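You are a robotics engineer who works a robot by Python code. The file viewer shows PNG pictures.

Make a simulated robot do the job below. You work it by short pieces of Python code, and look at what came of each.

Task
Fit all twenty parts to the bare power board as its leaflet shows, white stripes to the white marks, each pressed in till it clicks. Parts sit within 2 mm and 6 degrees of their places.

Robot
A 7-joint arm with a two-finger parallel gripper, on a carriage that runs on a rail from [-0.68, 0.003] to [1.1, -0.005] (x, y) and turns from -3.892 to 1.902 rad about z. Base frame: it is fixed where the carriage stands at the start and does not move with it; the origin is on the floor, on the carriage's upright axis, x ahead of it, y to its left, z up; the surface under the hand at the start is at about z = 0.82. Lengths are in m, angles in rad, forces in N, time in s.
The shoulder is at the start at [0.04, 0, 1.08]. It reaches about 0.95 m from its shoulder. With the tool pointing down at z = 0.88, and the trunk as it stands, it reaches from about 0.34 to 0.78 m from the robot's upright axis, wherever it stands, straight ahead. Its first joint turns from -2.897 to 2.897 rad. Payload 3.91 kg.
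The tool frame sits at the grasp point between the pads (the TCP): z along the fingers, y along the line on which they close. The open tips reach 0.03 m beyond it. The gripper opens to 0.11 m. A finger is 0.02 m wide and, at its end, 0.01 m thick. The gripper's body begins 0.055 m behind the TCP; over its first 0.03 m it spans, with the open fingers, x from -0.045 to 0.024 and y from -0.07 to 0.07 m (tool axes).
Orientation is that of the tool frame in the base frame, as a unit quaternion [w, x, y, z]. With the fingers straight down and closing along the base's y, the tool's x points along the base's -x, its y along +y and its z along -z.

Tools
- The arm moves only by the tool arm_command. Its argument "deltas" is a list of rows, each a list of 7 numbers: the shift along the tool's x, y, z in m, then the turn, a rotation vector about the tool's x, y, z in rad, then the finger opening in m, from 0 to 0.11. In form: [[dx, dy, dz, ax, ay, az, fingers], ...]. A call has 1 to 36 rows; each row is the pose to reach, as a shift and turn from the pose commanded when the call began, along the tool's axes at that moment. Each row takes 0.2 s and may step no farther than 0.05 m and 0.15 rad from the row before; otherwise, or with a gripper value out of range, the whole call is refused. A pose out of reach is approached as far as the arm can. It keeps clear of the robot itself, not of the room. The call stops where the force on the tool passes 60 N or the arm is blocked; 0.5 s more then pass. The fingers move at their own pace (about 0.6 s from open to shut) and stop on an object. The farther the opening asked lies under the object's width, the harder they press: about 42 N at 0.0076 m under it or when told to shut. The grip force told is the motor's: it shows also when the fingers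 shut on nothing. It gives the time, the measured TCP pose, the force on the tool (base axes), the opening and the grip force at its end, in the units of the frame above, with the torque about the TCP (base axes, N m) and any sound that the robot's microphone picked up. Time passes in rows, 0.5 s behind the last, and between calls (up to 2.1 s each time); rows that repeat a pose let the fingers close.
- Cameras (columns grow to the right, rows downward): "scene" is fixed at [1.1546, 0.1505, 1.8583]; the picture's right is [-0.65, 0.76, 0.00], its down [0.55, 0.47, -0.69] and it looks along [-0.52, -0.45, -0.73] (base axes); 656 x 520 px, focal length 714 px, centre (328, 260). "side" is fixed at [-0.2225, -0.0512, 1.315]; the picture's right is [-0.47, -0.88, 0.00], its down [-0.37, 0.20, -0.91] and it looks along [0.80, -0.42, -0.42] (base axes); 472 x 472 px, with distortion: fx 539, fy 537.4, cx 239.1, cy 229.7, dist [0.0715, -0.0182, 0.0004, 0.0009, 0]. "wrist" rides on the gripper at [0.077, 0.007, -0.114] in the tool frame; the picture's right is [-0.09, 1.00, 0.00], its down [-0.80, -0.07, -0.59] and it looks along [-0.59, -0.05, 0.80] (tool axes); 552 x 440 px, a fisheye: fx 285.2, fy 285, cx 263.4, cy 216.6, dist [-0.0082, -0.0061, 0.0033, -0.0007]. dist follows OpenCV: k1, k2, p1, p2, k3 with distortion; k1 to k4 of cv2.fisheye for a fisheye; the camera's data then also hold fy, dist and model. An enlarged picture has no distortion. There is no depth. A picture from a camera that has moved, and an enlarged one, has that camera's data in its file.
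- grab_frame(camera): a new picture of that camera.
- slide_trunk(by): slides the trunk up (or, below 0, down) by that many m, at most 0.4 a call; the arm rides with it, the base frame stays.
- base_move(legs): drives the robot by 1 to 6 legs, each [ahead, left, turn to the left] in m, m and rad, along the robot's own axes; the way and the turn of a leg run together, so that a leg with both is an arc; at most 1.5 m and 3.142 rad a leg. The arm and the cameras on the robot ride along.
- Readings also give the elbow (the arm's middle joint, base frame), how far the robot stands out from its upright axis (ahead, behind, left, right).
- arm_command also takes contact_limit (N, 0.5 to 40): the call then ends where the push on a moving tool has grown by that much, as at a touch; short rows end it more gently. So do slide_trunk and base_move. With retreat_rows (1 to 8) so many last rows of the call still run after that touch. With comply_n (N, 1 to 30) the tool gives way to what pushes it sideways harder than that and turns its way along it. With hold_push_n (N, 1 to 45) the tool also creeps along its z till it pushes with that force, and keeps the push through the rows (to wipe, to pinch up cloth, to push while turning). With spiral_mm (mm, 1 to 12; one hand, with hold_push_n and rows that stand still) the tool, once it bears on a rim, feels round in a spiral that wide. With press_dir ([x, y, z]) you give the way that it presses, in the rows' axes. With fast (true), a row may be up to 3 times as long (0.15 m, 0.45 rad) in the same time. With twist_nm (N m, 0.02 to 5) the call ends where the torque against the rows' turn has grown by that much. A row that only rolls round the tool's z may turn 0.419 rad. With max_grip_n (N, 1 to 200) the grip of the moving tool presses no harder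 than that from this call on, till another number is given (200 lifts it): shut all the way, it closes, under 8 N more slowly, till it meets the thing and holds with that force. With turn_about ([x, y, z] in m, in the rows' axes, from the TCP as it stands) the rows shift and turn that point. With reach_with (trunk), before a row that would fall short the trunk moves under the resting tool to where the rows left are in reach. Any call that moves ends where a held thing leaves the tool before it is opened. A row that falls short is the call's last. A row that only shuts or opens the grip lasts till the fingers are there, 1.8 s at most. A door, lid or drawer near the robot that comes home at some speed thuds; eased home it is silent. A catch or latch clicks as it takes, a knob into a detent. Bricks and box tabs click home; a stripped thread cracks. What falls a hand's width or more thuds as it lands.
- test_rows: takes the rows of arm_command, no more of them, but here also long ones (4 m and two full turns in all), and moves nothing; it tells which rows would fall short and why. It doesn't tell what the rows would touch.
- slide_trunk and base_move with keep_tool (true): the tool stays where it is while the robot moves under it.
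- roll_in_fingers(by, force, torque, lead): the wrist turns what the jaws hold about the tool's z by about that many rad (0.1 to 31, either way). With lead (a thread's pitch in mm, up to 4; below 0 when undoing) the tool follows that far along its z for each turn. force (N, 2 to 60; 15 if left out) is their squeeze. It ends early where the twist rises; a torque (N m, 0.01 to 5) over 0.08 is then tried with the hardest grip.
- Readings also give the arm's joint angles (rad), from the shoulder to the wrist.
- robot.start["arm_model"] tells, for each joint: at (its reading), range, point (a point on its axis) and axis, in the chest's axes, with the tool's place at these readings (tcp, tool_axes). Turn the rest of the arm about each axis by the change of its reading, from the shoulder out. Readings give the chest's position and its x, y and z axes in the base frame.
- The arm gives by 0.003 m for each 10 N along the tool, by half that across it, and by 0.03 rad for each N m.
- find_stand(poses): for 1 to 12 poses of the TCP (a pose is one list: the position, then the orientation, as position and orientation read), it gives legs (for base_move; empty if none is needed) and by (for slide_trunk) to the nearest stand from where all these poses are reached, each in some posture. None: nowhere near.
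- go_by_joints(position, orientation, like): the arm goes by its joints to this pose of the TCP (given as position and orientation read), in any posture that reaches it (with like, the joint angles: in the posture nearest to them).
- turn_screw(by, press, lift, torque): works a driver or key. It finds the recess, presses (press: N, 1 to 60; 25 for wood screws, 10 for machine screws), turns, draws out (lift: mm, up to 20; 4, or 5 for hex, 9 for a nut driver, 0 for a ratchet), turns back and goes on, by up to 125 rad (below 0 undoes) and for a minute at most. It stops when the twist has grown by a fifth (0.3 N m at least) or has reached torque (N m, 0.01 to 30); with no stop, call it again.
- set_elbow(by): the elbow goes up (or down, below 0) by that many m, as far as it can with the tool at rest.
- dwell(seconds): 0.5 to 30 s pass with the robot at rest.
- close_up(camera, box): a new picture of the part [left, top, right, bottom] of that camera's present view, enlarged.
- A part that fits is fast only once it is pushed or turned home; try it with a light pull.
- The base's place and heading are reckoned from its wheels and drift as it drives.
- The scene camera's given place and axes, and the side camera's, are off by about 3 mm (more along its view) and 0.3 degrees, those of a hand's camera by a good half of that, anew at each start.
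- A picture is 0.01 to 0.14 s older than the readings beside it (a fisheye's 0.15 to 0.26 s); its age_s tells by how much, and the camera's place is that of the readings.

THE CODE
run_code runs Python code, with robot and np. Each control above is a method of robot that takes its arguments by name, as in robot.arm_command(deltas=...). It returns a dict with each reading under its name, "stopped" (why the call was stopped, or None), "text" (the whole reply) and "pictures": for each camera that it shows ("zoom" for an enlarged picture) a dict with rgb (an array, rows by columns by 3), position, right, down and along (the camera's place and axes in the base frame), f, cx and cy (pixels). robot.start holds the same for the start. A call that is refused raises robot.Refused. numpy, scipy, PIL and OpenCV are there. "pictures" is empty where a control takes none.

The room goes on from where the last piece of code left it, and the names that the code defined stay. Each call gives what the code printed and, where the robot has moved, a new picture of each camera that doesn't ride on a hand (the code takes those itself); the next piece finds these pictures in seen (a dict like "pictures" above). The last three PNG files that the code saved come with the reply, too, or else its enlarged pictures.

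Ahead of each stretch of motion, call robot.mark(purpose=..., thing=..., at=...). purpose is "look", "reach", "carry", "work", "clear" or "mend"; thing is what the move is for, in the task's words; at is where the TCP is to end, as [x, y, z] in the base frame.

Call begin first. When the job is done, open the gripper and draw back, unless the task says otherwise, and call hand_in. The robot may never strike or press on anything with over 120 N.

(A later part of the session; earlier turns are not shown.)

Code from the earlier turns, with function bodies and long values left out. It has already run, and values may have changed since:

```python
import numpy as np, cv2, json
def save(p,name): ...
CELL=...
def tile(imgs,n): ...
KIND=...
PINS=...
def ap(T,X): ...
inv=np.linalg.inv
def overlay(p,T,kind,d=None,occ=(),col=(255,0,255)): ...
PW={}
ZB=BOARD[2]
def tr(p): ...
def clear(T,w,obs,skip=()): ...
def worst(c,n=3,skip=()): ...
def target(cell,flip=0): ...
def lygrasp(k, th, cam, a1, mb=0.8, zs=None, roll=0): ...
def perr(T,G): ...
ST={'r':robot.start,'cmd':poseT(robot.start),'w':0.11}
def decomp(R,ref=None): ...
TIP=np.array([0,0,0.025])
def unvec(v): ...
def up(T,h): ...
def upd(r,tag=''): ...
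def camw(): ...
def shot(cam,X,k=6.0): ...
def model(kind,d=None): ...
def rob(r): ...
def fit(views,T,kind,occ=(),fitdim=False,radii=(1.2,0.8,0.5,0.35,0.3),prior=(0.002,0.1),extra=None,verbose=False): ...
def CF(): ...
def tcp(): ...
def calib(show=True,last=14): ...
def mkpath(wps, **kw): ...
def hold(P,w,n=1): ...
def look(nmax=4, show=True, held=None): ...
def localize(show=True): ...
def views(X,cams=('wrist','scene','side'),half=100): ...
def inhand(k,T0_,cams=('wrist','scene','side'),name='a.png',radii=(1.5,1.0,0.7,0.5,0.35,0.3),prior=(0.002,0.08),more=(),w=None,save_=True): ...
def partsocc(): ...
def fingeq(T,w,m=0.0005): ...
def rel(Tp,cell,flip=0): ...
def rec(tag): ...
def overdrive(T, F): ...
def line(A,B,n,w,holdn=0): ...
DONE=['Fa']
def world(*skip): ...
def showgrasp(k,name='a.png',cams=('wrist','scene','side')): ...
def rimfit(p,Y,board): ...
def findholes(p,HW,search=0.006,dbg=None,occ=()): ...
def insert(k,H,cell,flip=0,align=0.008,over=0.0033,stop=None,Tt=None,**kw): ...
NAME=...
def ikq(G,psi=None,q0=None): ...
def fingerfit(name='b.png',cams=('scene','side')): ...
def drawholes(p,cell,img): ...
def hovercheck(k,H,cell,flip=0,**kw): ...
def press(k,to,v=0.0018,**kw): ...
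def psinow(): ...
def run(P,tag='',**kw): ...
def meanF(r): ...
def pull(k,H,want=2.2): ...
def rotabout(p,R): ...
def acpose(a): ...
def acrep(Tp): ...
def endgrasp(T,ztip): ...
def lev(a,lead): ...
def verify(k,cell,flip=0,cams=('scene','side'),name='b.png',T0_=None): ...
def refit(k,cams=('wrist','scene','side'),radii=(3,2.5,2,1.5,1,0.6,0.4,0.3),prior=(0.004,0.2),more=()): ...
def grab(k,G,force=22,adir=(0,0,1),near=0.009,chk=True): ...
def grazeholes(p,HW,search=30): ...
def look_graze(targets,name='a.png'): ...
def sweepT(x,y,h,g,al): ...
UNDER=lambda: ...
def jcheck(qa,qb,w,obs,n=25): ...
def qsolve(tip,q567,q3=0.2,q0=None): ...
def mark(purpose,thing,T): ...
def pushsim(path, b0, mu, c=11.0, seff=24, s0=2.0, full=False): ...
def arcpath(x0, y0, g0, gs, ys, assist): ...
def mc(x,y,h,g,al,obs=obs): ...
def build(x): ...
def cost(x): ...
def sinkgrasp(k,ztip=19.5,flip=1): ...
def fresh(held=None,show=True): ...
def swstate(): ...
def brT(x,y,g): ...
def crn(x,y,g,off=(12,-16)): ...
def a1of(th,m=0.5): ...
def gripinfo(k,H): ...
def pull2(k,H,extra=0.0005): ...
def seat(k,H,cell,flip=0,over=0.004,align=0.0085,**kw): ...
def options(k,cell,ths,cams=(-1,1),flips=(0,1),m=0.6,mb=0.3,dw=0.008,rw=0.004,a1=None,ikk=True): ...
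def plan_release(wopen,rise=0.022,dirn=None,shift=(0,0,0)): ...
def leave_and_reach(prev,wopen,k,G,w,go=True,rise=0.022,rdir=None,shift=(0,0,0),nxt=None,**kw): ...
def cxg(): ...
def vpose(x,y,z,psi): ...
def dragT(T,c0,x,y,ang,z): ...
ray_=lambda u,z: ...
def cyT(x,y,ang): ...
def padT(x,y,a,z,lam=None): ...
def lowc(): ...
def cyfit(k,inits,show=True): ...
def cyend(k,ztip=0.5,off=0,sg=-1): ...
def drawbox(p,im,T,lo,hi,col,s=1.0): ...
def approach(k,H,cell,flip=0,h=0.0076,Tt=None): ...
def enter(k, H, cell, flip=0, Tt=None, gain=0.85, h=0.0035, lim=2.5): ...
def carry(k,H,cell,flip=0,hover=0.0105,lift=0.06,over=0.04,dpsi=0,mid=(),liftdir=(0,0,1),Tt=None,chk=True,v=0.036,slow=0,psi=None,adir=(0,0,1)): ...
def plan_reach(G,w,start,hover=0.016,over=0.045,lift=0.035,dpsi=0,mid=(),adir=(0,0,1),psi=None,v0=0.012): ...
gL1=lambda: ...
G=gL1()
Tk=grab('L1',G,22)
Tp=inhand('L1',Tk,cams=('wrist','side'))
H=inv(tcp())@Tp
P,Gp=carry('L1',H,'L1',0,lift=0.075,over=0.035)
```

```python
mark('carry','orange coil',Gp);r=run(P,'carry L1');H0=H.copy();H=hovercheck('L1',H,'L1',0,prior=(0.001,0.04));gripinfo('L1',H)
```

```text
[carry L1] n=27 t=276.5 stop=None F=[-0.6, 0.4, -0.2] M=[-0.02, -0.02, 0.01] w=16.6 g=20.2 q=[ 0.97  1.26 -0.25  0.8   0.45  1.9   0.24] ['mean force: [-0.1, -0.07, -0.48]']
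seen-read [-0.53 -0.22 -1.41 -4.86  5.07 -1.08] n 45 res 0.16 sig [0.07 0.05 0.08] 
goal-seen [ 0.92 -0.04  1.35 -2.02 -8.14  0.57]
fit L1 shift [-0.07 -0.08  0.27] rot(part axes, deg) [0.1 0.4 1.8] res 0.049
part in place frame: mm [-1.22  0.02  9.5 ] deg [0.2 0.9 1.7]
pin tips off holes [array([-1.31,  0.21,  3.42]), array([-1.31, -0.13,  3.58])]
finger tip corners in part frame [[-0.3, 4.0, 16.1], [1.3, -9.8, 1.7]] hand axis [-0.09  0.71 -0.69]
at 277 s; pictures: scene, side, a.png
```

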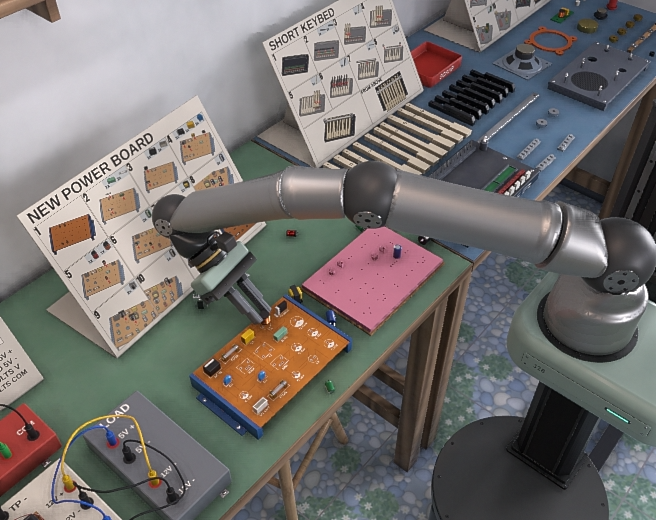

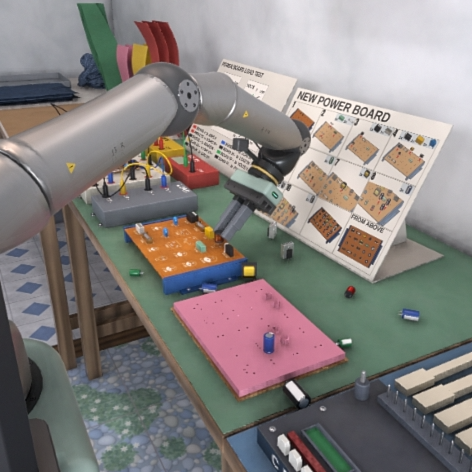

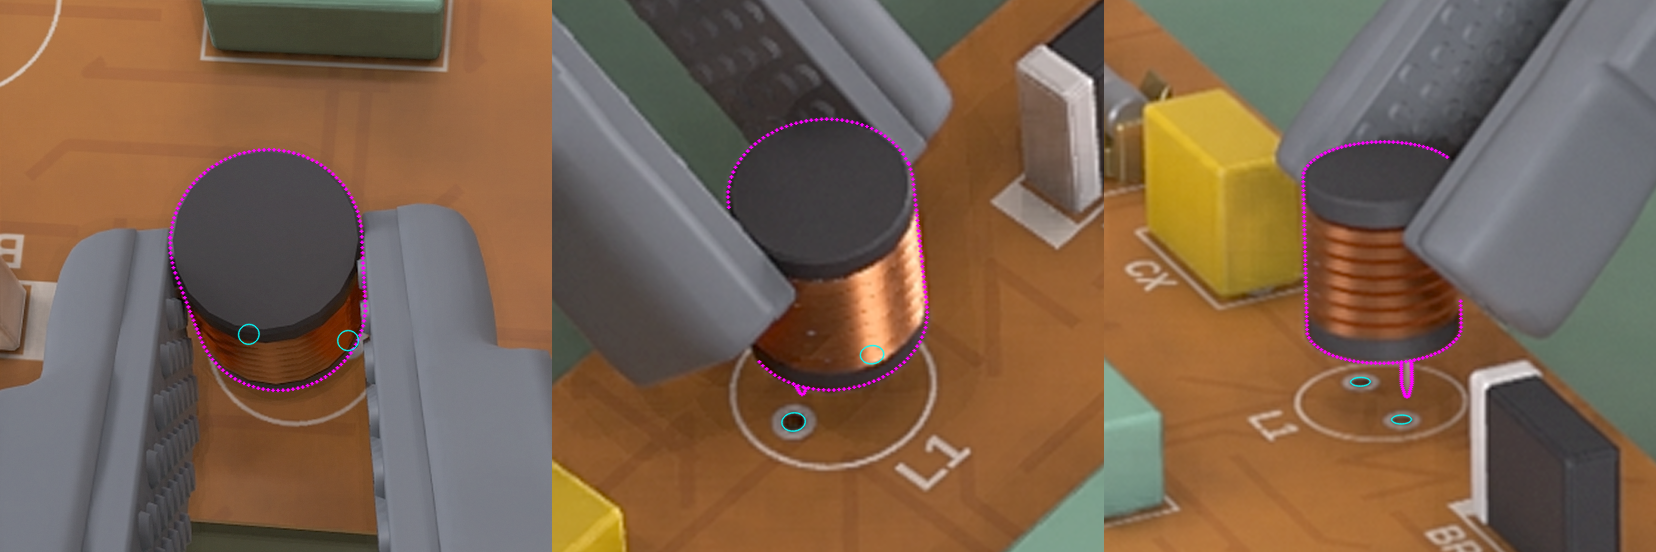

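```python
def seat(k,H,cell,flip=0,over=0.0036,align=0.0076,lim=20,**kw):
    r=insert(k,H,cell,flip,align=align,over=over,contact_limit=lim,**kw);ok='snap' in r['text']
    if ok: r=pull2(k,H);ok='pop' not in r['text']
    look(held=(k,H));Tp=tcp()@H;rel(Tp,cell,flip);print('SEATED' if ok else 'NOT SEATED')
    vs=views(ap(Tp,(0,0,0.007)));save(tile([overlay(v,Tp,KIND[k],None,fingeq(tcp(),ST['r']['gripper_width'])) for v in vs],3),'a.png')
    if ok: PW[k]=target(cell,flip);DONE.append(k)
    return ok
ok=seat('L1',H,'L1',0)
```

```text
[insert L1] n=12 t=279.1 stop=None F=[-0.8, 0.7, 7.7] M=[0.13, 0.11, 0.07] w=16.6 g=19.9 q=[ 0.98  1.27 -0.24  0.81  0.47  1.87  0.25] ['mean force: [-0.92, 0.2, 8.17]', 'heard: snap']
pressed 3.5 mm past, 8.2 N -> rise 4.0
[pull L1] n=5 t=280.2 stop=None F=[-2.5, -3.3, -0.7] M=[-0.01, 0.08, 0.05] w=16.6 g=20.4 q=[ 0.97  1.26 -0.24  0.82  0.47  1.86  0.25] ['mean force: [-1.84, -1.8, 0.02]']
seen-read [ 1.29 -0.8  -0.13  0.35  0.39 -1.25] n 43 res 0.08 sig [0.06 0.04 0.08] 
goal-seen [-0.01 -0.04  0.52 -0.97  2.4   0.57]
part in place frame: mm [ 0.09  0.07 -0.09] deg [ 0.1 -0.1 -0. ]
SEATED
at 280 s; pictures: scene, side, a.png
```

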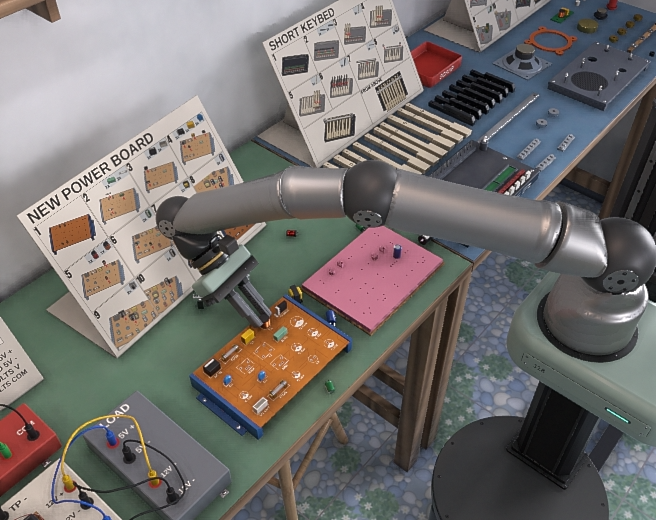

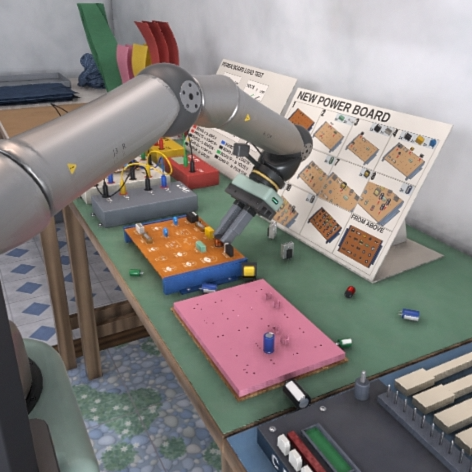

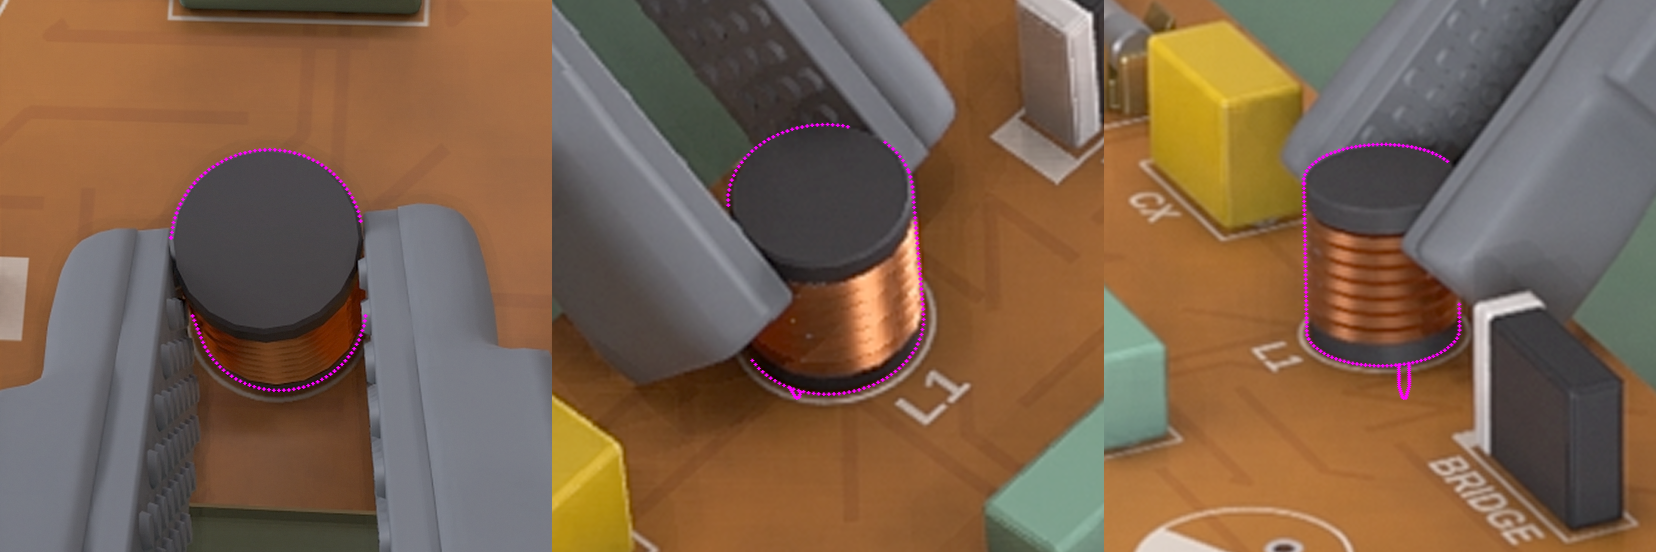

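```python
pull2.__defaults__=(0.0008,)
for th,roll,mb in((28,0,0.5),(32,0,0.5),(35,0,0.5),(34,6,2.6),(34,-6,2.6),(38,9,3.5),(38,-9,3.5)):
    G=lygrasp('L2',th,-1,a1of(th,0.8),mb,roll=roll);s=''
    for fl in(0,1):
        Gp=target('L2',fl)@inv(PW['L2'])@G
        if Gp[1,2]<0: s='flip %d %s %s %s lens z %.0f'%(fl,Gp[:3,2].round(2),worst(clear(Gp,0.022,world('L2')),3,skip=('board','under')),ikq(Gp)[0],(ap(Gp,(0.077,0,-0.114))[2]-ZB)*1000)
    print(th,roll,worst(clear(G,0.022,world('L2')),3),ikq(G)[0],'\n     ',s)
```

```text
28 0 ['table:0.5', 'leaflet*:11.6', 'table*:61.3'] e0.0 m0.50 j6 [ 1.32  1.21 -0.05  0.88 -0.13  1.51 -0.34] 
      flip 1 [-0.03 -0.89 -0.46] ['table:30.7', 'Gb:34.2', 'rail:44.4'] e0.0 m0.25 j4 [-0.63  1.39 -1.12  2.32 -0.16 -0.08  1.87] lens z 8
32 0 ['table:0.5', 'leaflet*:3.5', 'table*:56.1'] e0.0 m0.38 j6 [ 1.31  1.28 -0.07  0.76 -0.13  1.63 -0.35] 
      flip 1 [-0.03 -0.85 -0.52] ['table:30.7', 'Gb:35.5', 'clip:44.9'] e0.0 m0.25 j4 [-0.58  1.3  -1.11  2.32 -0.21 -0.1   1.84] lens z 19
35 0 ['leaflet*:-3.4', 'table:0.5', 'table*:51.9'] e0.0 m0.28 j6 [ 1.3   1.34 -0.08  0.66 -0.14  1.72 -0.36] 
      flip 1 [-0.03 -0.82 -0.57] ['table:30.7', 'Gb:36.1', 'clip:44.9'] e0.0 m0.25 j4 [-0.54  1.23 -1.09  2.32 -0.25 -0.1   1.82] lens z 27
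34 6 ['leaflet*:-3.4', 'table:0.3', 'table*:53.3'] e0.0 m0.24 j6 [ 1.34  1.36 -0.06  0.6  -0.09  1.77 -0.42] 
      flip 1 [ 0.06 -0.83 -0.55] ['table:30.6', 'Gb:34.0', 'rail:42.2'] e0.0 m0.19 j4 [-0.56  1.26 -1.1   2.38 -0.12 -0.24  1.65] lens z 25
34 -6 ['table:0.3', 'leaflet*:5.4', 'table*:53.3'] e0.0 m0.38 j6 [ 1.27  1.28 -0.09  0.77 -0.19  1.63 -0.28] 
      flip 1 [-0.11 -0.83 -0.55] ['table:30.6', 'Gb:35.6', 'clip:44.0'] e0.0 m0.30 j4 [-0.54  1.22 -1.07  2.26 -0.34  0.05  1.97] lens z 25
38 9 ['leaflet*:-3.5', 'table:0.1', 'table*:47.3'] e14.3 m0.00 j6 [ 1.35  1.56 -0.06  0.21 -0.08  2.01 -0.47] 
      flip 1 [ 0.1  -0.79 -0.61] ['table:30.6', 'Gb:33.4', 'rail:41.3'] e0.0 m0.17 j4 [-0.5   1.15 -1.07  2.4  -0.1  -0.3   1.5 ] lens z 35
38 -9 ['leaflet*:-3.3', 'table:0.1', 'table*:47.3'] e0.0 m0.27 j6 [ 1.25  1.35 -0.12  0.66 -0.21  1.73 -0.26] 
      flip 1 [-0.15 -0.78 -0.61] ['table:30.6', 'Gb:36.1', 'clip:43.0'] e0.0 m0.33 j4 [-0.47  1.1  -1.02  2.24 -0.43  0.12  2.01] lens z 35
at 280 s; pictures: none, as the robot has not moved
```

```python
gL2=lambda:lygrasp('L2',30,-1,a1of(30,0.6),1.9,roll=-4)
G=gL2();print(worst(clear(G,0.023,world('L2')),3))
leave_and_reach('L1',0.023,'L2',G,0.023,shift=(0,0,-0.0003),hover=0.016,lift=0.015,over=0.03)
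```

```text
['table:0.3', 'leaflet*:11.9', 'table*:58.7']
21 rows; under:1.8@0 board:1.8@0 BR:8.0@0 CX:8.2@0 L2:8.3@17 table:16.3@17 leaflet*:19.8@17
  ik err 0.0 margin 0.14 joint/row (np.int64(6), 5) [ 1.28  1.19 -0.08  0.88 -0.16  1.55 -0.3 ]
  test: every row is in reach
16 rows; L2:8.3@12 table:16.3@12 L1:18.0@0 leaflet*:19.8@12 BR:23.8@0 CX:25.0@0 under:36.1@2
[release] n=5 t=281.9 stop=None F=[0.9, -0.3, 1.0] M=[0.01, 0.01, -0.02] w=22.6 g=0.0 q=[ 0.97  1.22 -0.24  0.84  0.47  1.88  0.26] []
[to L2] n=16 t=285.1 stop=None F=[-0.5, 0.2, 0.6] M=[-0.01, 0.0, 0.01] w=22.6 g=0.0 q=[ 1.17  1.21 -0.35  0.9   0.08  1.53 -0.42] ['mean force: [0.04, 0.09, 0.11]']
seen-read [ 0.89 -1.08 -0.54 -0.65  0.02 -1.32] n 4 res 0.07 sig [0.3  0.45 0.61] 
goal-seen [ 0.37 -1.14  2.59  1.36  8.83  3.21]
at 285 s; pictures: scene, side, a.png
```

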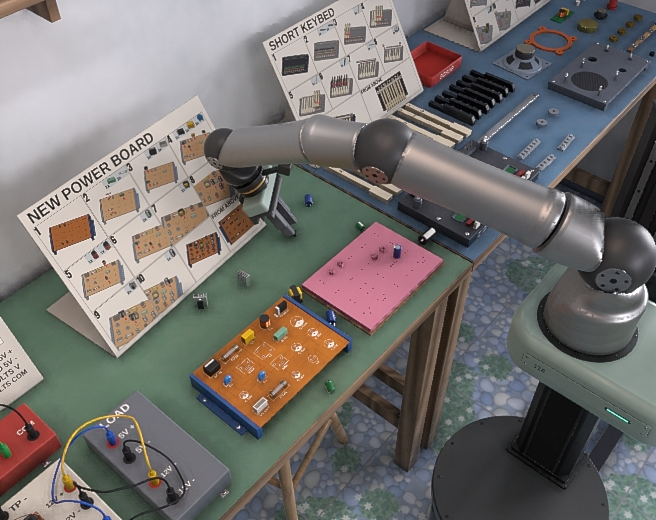

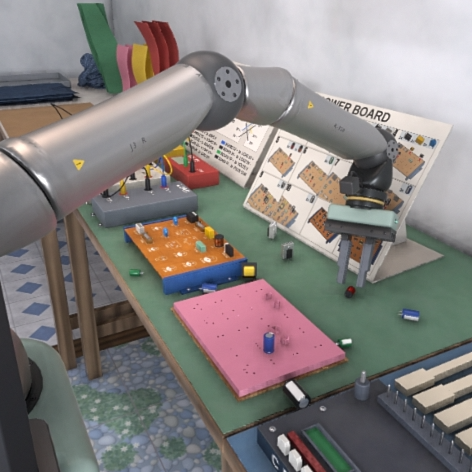

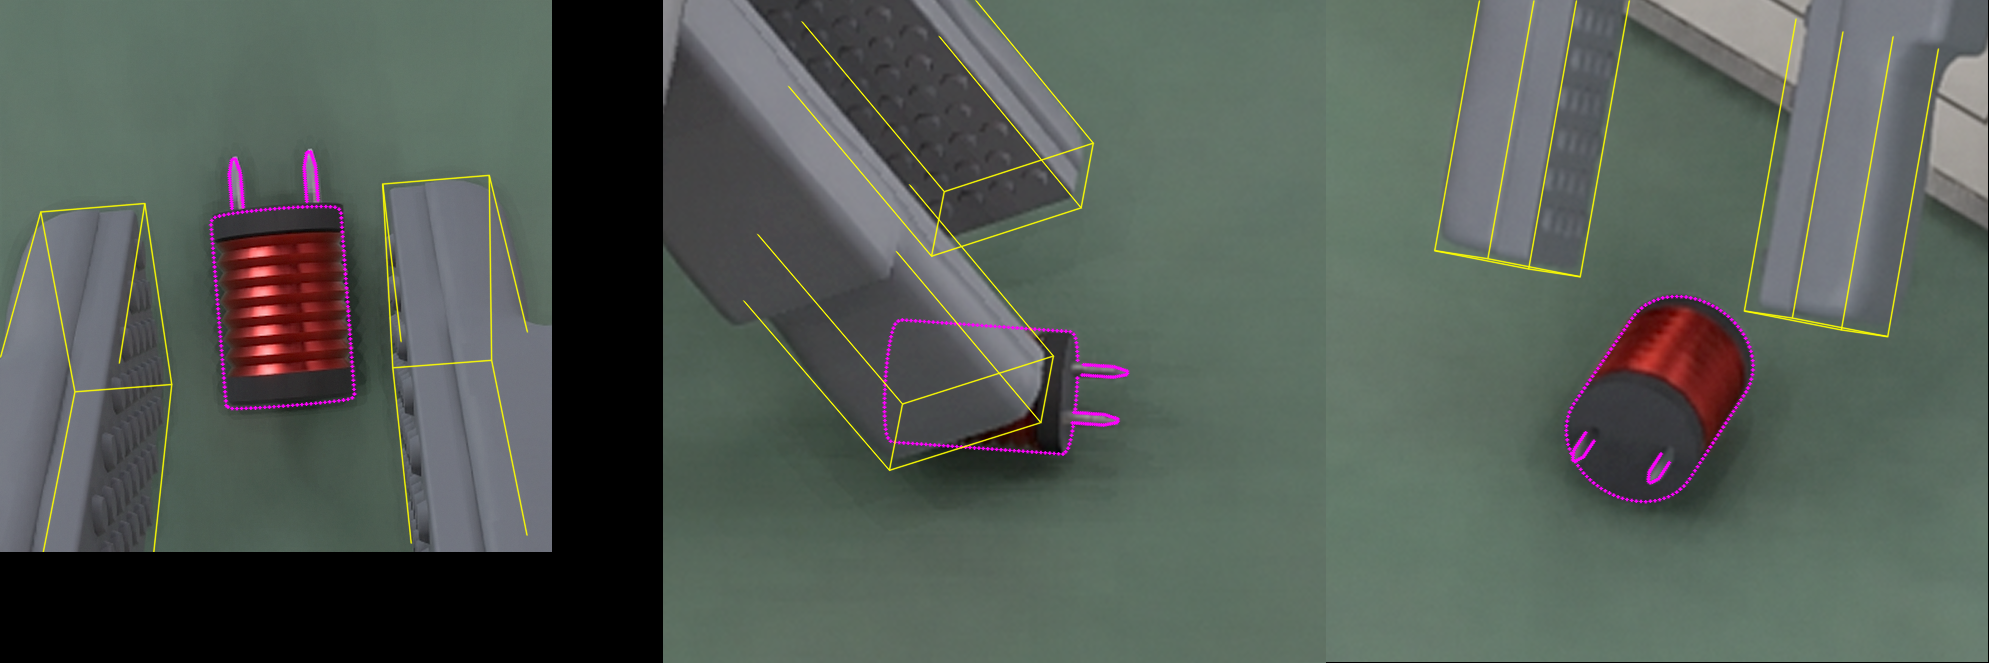

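```python
fingerfit()
```

```text
fingers: tool [-0.22 -0.42 -0.63] world [-0.04 -0.63  0.47] 0.021
at 285 s; pictures: b.png
```

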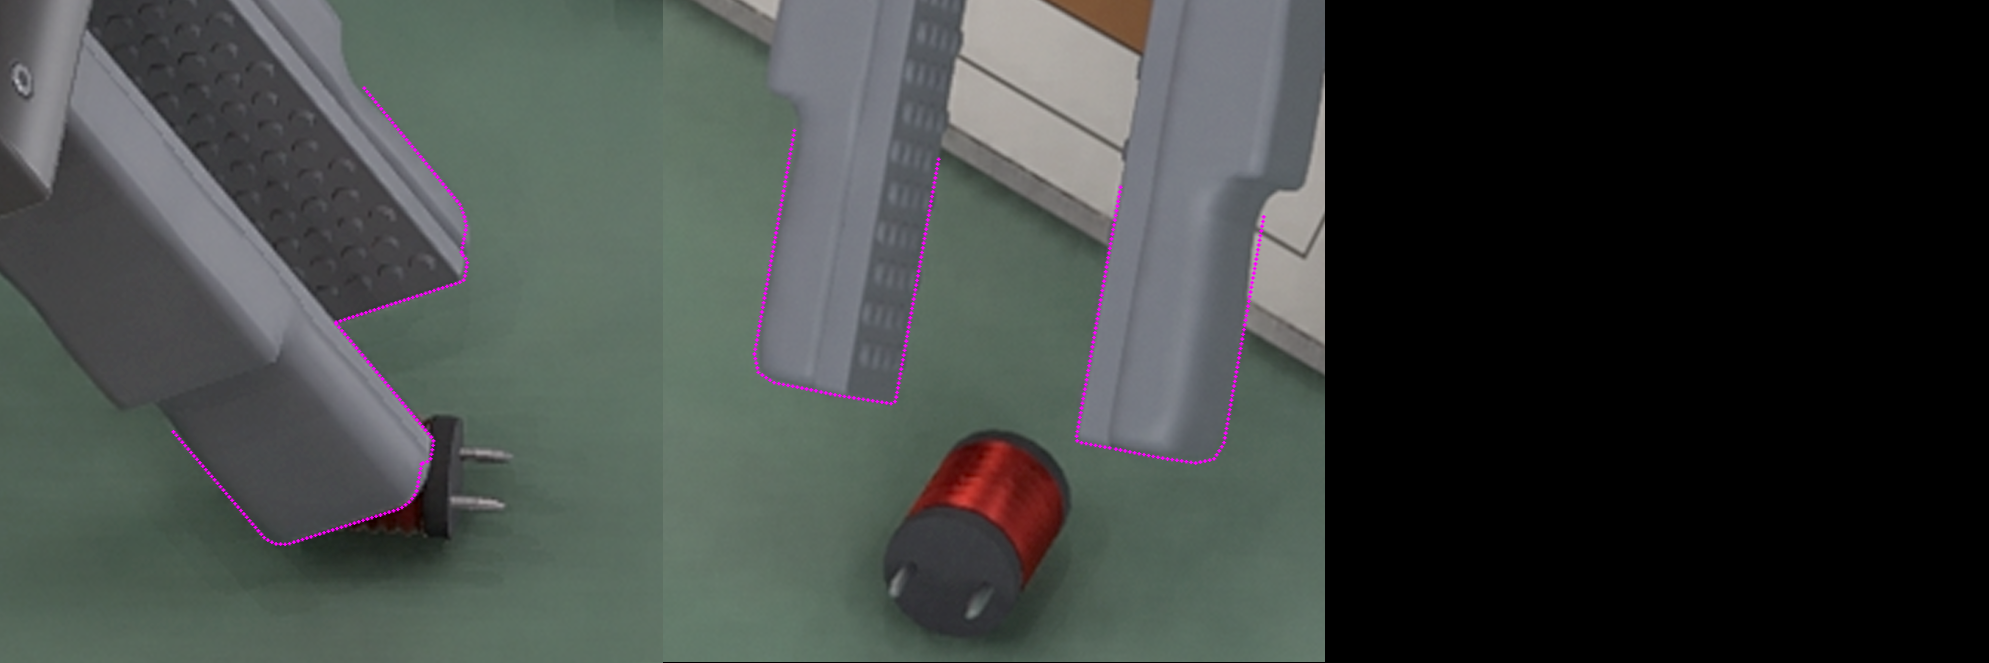

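```python
G=gL2();Tk=grab('L2',G,22);Tp=inhand('L2',Tk);H=inv(tcp())@Tp;gripinfo('L2',H)
print((target('L2',1)@inv(H))[:3,2]);P,Gp=carry('L2',H,'L2',1,lift=0.07,over=0.045)
```

```text
5 rows; table:0.3@3 leaflet*:11.9@3 table*:58.7@3 Sa*:83.5@3 foambase:90.9@3 wall*:166.6@1
[grip L2] n=6 t=287.1 stop=None F=[0.3, -0.9, 0.5] M=[-0.02, 0.01, 0.01] w=12.8 g=20.1 q=[ 1.17  1.24 -0.35  0.88  0.07  1.52 -0.41] ['mean force: [0.09, -0.08, 0.28]']
seen-read [ 0.21 -1.63 -1.38 -1.53  0.47 -0.77] n 2 res 0.2 sig [0.3  0.53 0.66] 
goal-seen [-0.16 -0.06 -0.93 -0.93 -4.15 -3.71]
fit L2 shift [-0.58  0.8  -0.34] rot(part axes, deg) [ 1.2 -0.6  7.9] res 0.052
finger tip corners in part frame [[-1.4, -6.1, 1.7], [1.1, 3.9, 18.8]] hand axis [ 0.2   0.83 -0.51]
[-0.2051 -0.8325 -0.5146]
24 rows; held-under:4.5@20 held-board:4.5@20 held-table:8.5@0 table:10.4@0 under:12.1@20 board:12.1@20 leaflet*:16.7@0
  ik err 0.0 margin 0.33 joint/row (np.int64(4), 14) [-0.54  1.22 -1.08  2.21 -0.21  0.21  1.9 ]
  test: every row is in reach
at 287 s; pictures: scene, side, a.png
```

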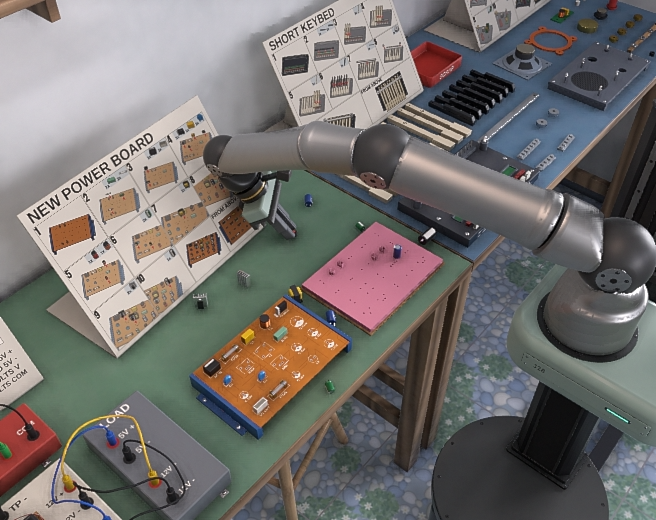

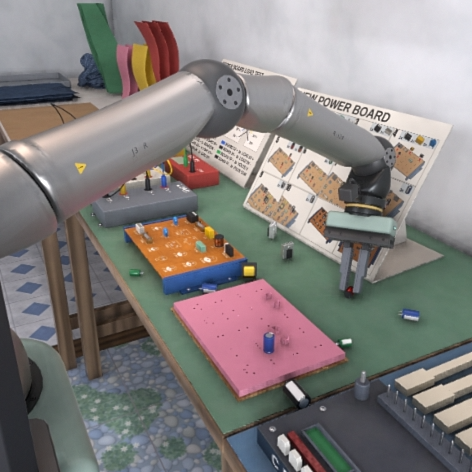

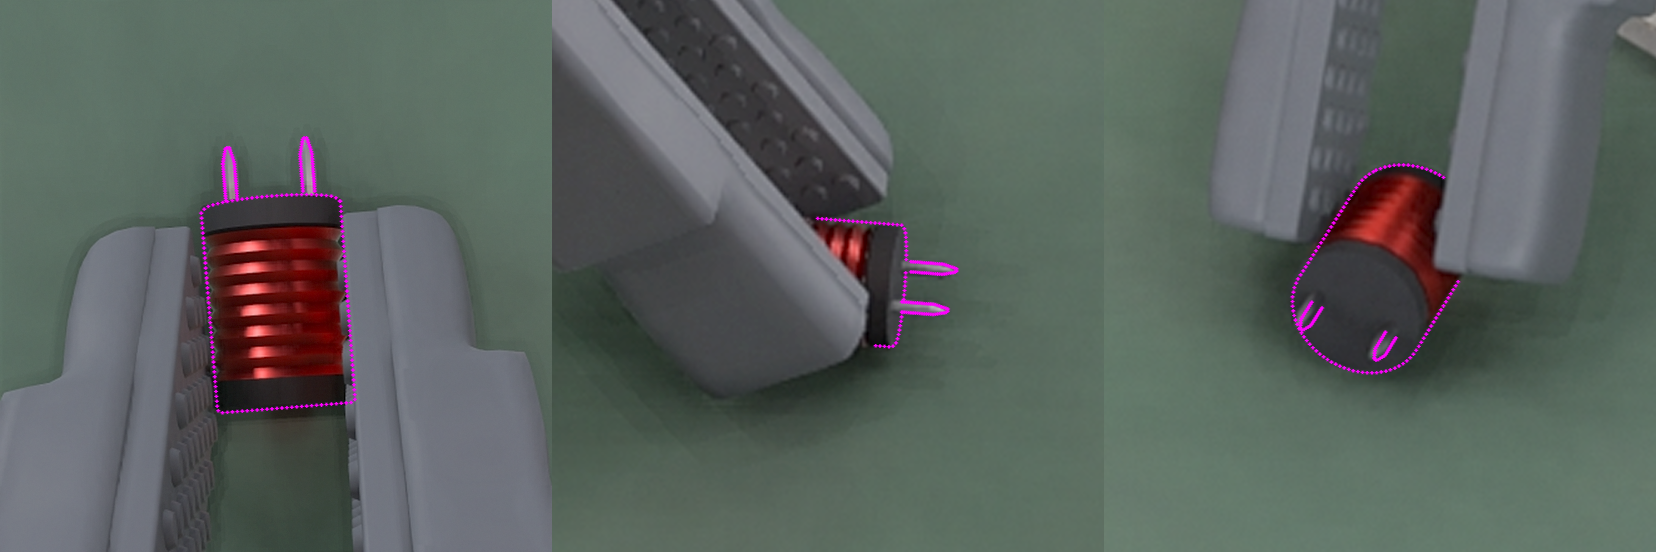

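```python
mark('carry','red coil',Gp);r=run(P,'carry L2');H0=H.copy();look(held=('L2',H))
ims=look_graze([target('L2')[:3,3],target('C25c')[:3,3],target('C16b')[:3,3]]);save(tile(ims,3),'b.png')
def hovercheck2(k,H,cell,flip=0,**kw):
    Tp=inhand(k,tcp()@H,save_=False,**kw);H=inv(tcp())@Tp;D=rel(Tp,cell,flip)
    print('pin tips off holes',[((ap(D,(x/1000,y/1000,-0.006))-(x/1000,y/1000,0))*1000).round(2) for x,y in PINS[KIND[k]]])
    save(tile([drawholes(v,cell,overlay(v,Tp,KIND[k],None,ST['oc'])) for v in ST['vs']],3),'a.png');return H
H=hovercheck2('L2',H,'L2',1,prior=(0.001,0.04));gripinfo('L2',H)
```

```text
[carry L2] n=24 t=292.0 stop=None F=[-0.2, -0.3, -1.3] M=[0.0, -0.03, -0.02] w=12.8 g=20.2 q=[-0.59  1.3  -1.14  2.21  0.28  0.21  1.43] ['mean force: [0.1, 0.24, -0.18]']
no holes seen
seen-read [ 1.67 -2.14 -0.71 -0.77 -0.48  0.24] n 20 res 0.23 sig [0.05 0.07 0.1 ] 
goal-seen [-1.19  0.92 -0.45 -3.78 -0.29 -3.78]
fit L2 shift [ 0.23  0.44 -0.15] rot(part axes, deg) [-0.   1.7  0.3] res 0.057
part in place frame: mm [-1.51  0.4  10.71] deg [-0.3  1.6  0.5]
pin tips off holes [array([-1.68,  0.4 ,  4.6 ]), array([-1.68,  0.34,  4.82])]
finger tip corners in part frame [[-1.3, -5.7, 1.8], [0.8, 4.3, 19.0]] hand axis [ 0.22  0.83 -0.51]
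at 292 s; pictures: scene, side, b.png, a.png
```

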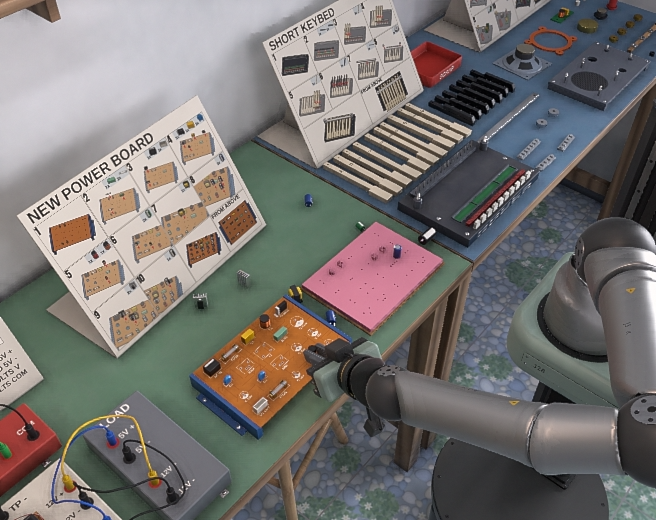

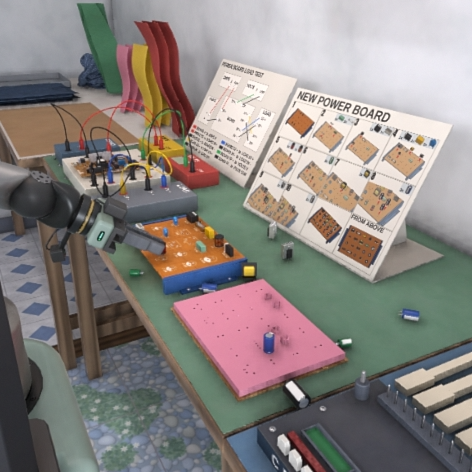

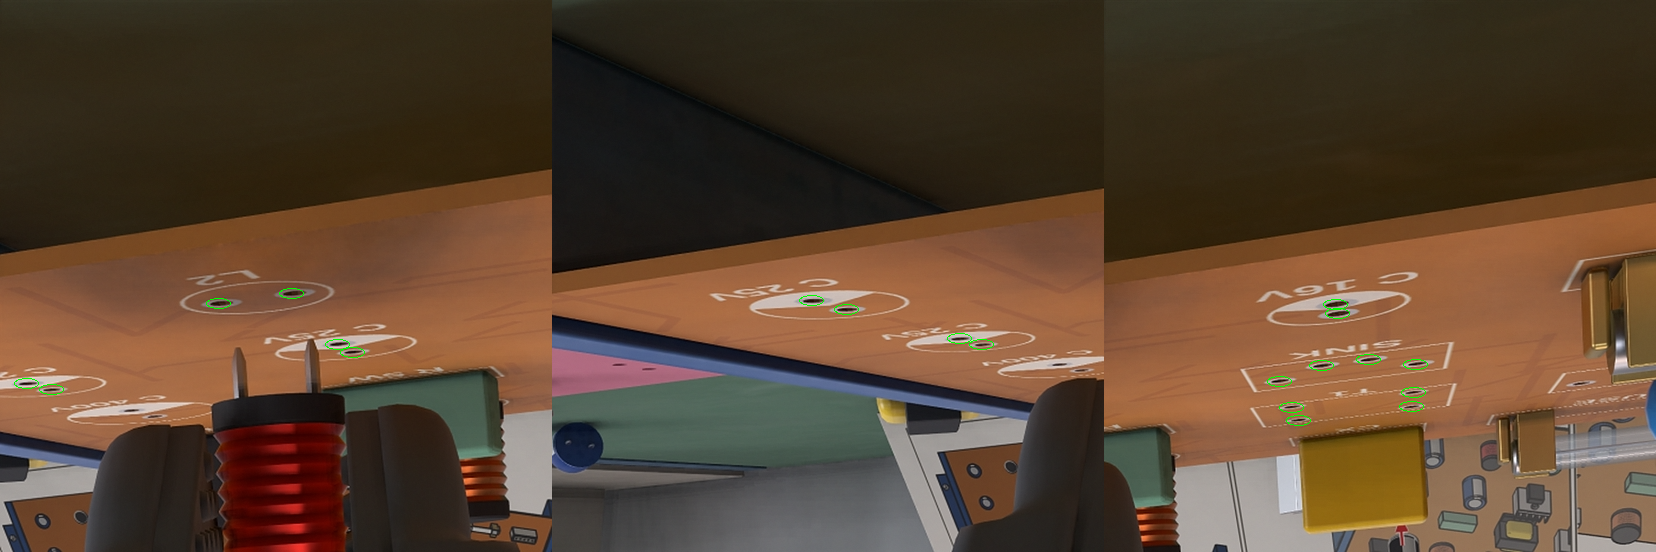

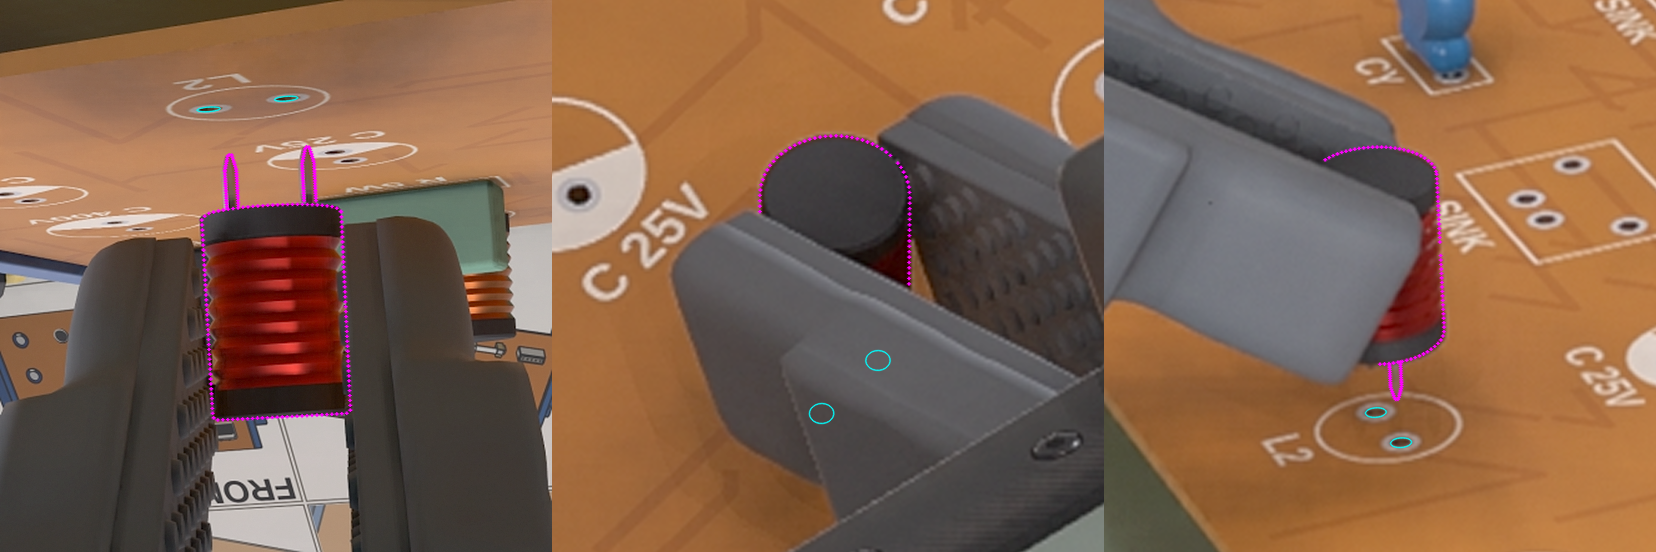

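```python
_look=look
def look(nmax=4,show=True,held=None):
    if camw()[2,3]-ZB<0.04 and camw()[1,3]>-0.3 and ap(tcp(),TIP)[0]>0.55:
        X=ap(tcp(),TIP);cs=sorted(CELL,key=lambda c:np.linalg.norm(target(c)[:2,3]-X[:2]));return look_graze([target(c)[:3,3] for c in cs[:4]])
    return _look(nmax,show,held)
def approach(k,H,cell,flip=0,h=0.0076,Tt=None):
    Gp=(target(cell,flip) if Tt is None else Tt)@inv(H);mark('carry',NAME[KIND[k]],Gp)
    P=hold(line(tcp(),up(Gp,h),3,ST['w']),ST['w'],3);run(P,'approach '+k);look(held=(k,H));Tp=tcp()@H;D=rel(Tp,cell,flip)
    print('pin tips off holes',[((ap(D,(x/1000,y/1000,-0.006))-(x/1000,y/1000,0))*1000).round(2) for x,y in PINS[KIND[k]]])
    vs=views(ap(Tp,(0,0,0.003)));save(tile([drawholes(v,cell,overlay(v,Tp,KIND[k],None,fingeq(tcp(),ST['r']['gripper_width']))) for v in vs],3),'a.png')
approach('L2',H,'L2',1)
```

```text
[approach L2] n=6 t=293.3 stop=None F=[0.5, 0.2, -0.4] M=[0.0, 0.0, 0.02] w=12.8 g=20.5 q=[-0.6   1.32 -1.14  2.19  0.28  0.24  1.44] ['mean force: [0.14, -0.02, -0.32]']
seen-read [ 0.1  -2.58 -1.12 -0.73 -0.3  -0.98] n 24 res 0.2 sig [0.05 0.06 0.1 ] 
goal-seen [-0.28 -0.76  0.07  5.72  2.78  2.19]
part in place frame: mm [-0.29 -0.63  7.66] deg [ 0.3  0.2 -0.1]
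pin tips off holes [array([-0.31, -0.6 ,  1.65]), array([-0.31, -0.59,  1.67])]
at 293 s; pictures: scene, side, a.png
```

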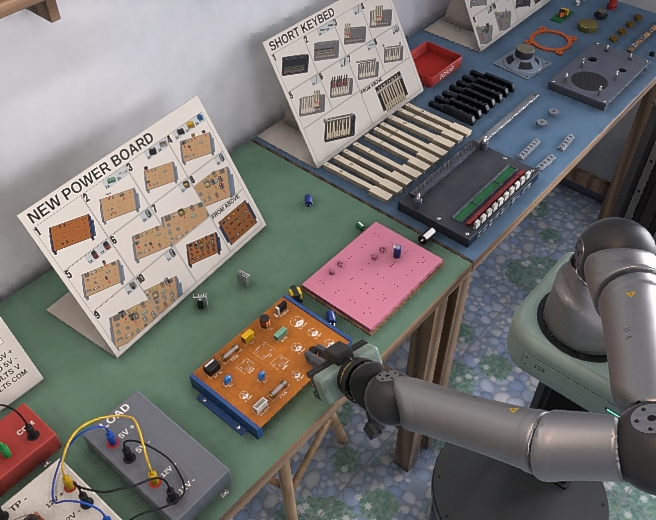

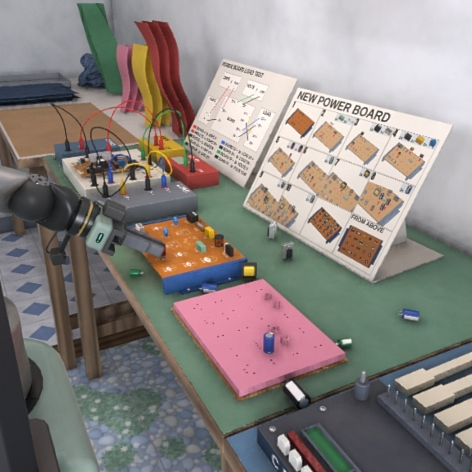

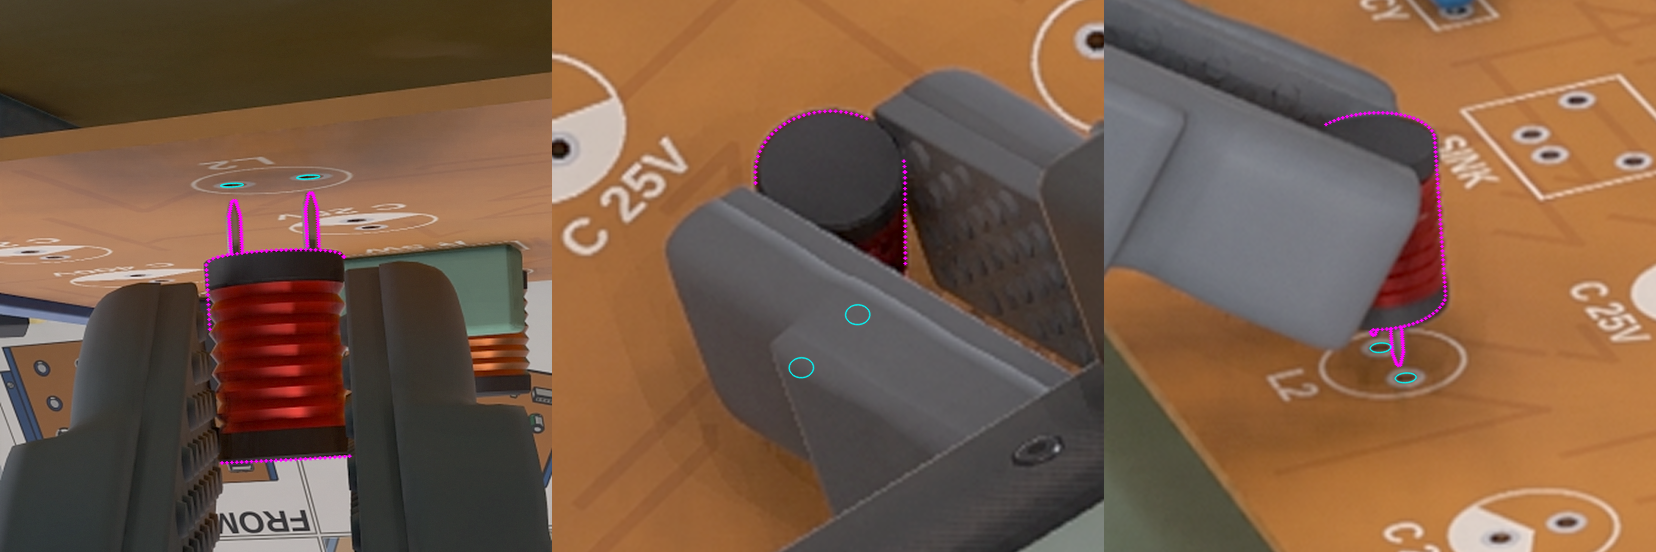

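```python
def partial(k,H,cell,flip,gain=0.7):
    Tt=target(cell,flip);e=ap(tcp()@H,(0,0,-0.004))-Tt[:3,3];return tr((e[0]*(1-gain),e[1]*(1-gain),0))@Tt
ok=seat('L2',H,'L2',1,over=0.0034,align=0.007,Tt=partial('L2',H,'L2',1))
```

```text
[insert L2] n=8 t=295.1 stop=None F=[1.0, 2.1, 9.0] M=[-0.22, -0.05, 0.04] w=12.8 g=20.6 q=[-0.59  1.34 -1.13  2.18  0.29  0.24  1.44] ['mean force: [0.43, 0.46, 9.68]', 'heard: snap']
seen-read [ 0.5  -1.93 -0.   -3.44  2.22  1.7 ] n 16 res 0.65 sig [0.07 0.1  0.13] 
goal-seen [-0.16  0.15 -3.32  6.47 -0.37  0.57]
pressed 3.5 mm past, 9.7 N -> rise 4.3
[pull L2] n=5 t=296.2 stop=None F=[1.9, 0.0, -0.6] M=[0.02, -0.12, 0.09] w=12.8 g=20.5 q=[-0.58  1.32 -1.13  2.19  0.28  0.23  1.44] ['mean force: [1.9, 0.36, -2.09]', 'heard: pop']
seen-read [-0.01  0.03 -1.22  0.53 -1.05  1.64] n 17 res 0.3 sig [0.12 0.07 0.27] 
goal-seen [ 0.47 -1.94 -1.26 -7.67  4.43 -1.6 ]
part in place frame: mm [ 0.24 -2.3   1.89] deg [-0.4  0.3  0.1]
NOT SEATED
at 296 s; pictures: scene, side, a.png
```

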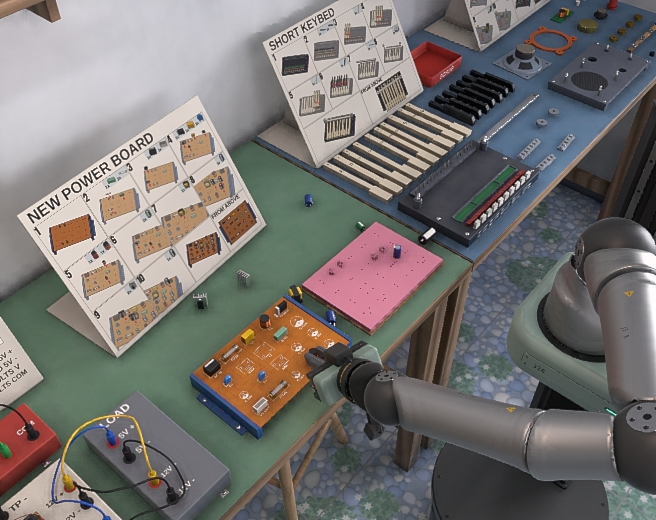

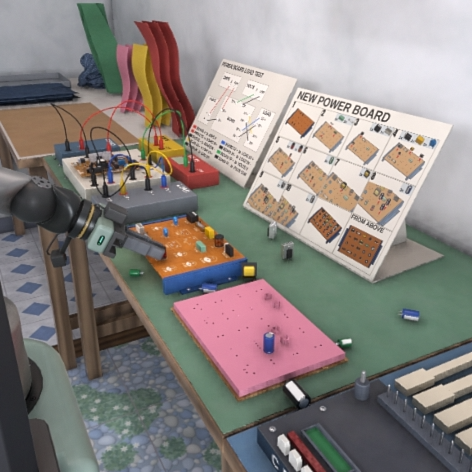

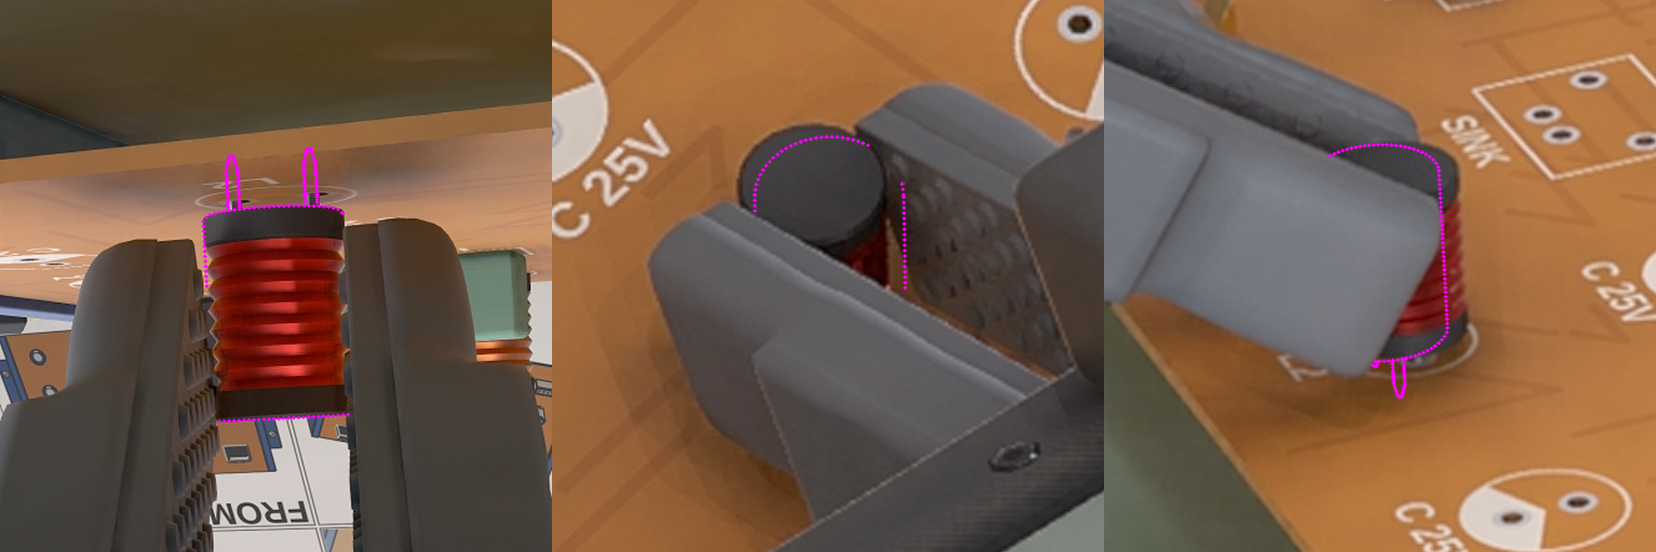

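```python
pull2.__defaults__=(0.0,)
ST['purpose']='mend';cmd=ST['goal'];mark('mend','red coil',up(cmd,0.0068))
r=run(line(cmd,up(cmd,0.0066),3,0.0,3),'lift L2',base=cmd);look(held=('L2',H));H1=hovercheck2('L2',H,'L2',1,prior=(0.001,0.04));print((perr(H,H1)*1000).round(2))
```

```text
[lift L2] n=6 t=297.5 stop=None F=[0.4, 0.0, -0.4] M=[-0.01, 0.0, -0.02] w=12.8 g=20.6 q=[-0.59  1.31 -1.14  2.19  0.28  0.24  1.43] ['mean force: [0.23, -0.11, -0.36]']
seen-read [ 0.68 -1.76 -0.91 -0.52  1.09 -0.85] n 23 res 0.33 sig [0.05 0.05 0.1 ] 
goal-seen [ 0.79  0.48 -1.38 -4.96 -0.16  2.54]
fit L2 shift [ 0.14 -0.14  0.01] rot(part axes, deg) [ 0.1  0.4 -0.1] res 0.061
part in place frame: mm [0.62 0.3  8.72] deg [-0.1  0.4 -0.2]
pin tips off holes [array([0.58, 0.27, 2.69]), array([0.58, 0.3 , 2.75])]
[-0.06  0.17  0.08 -3.14 -0.61  7.36]
at 298 s; pictures: scene, side, a.png
```

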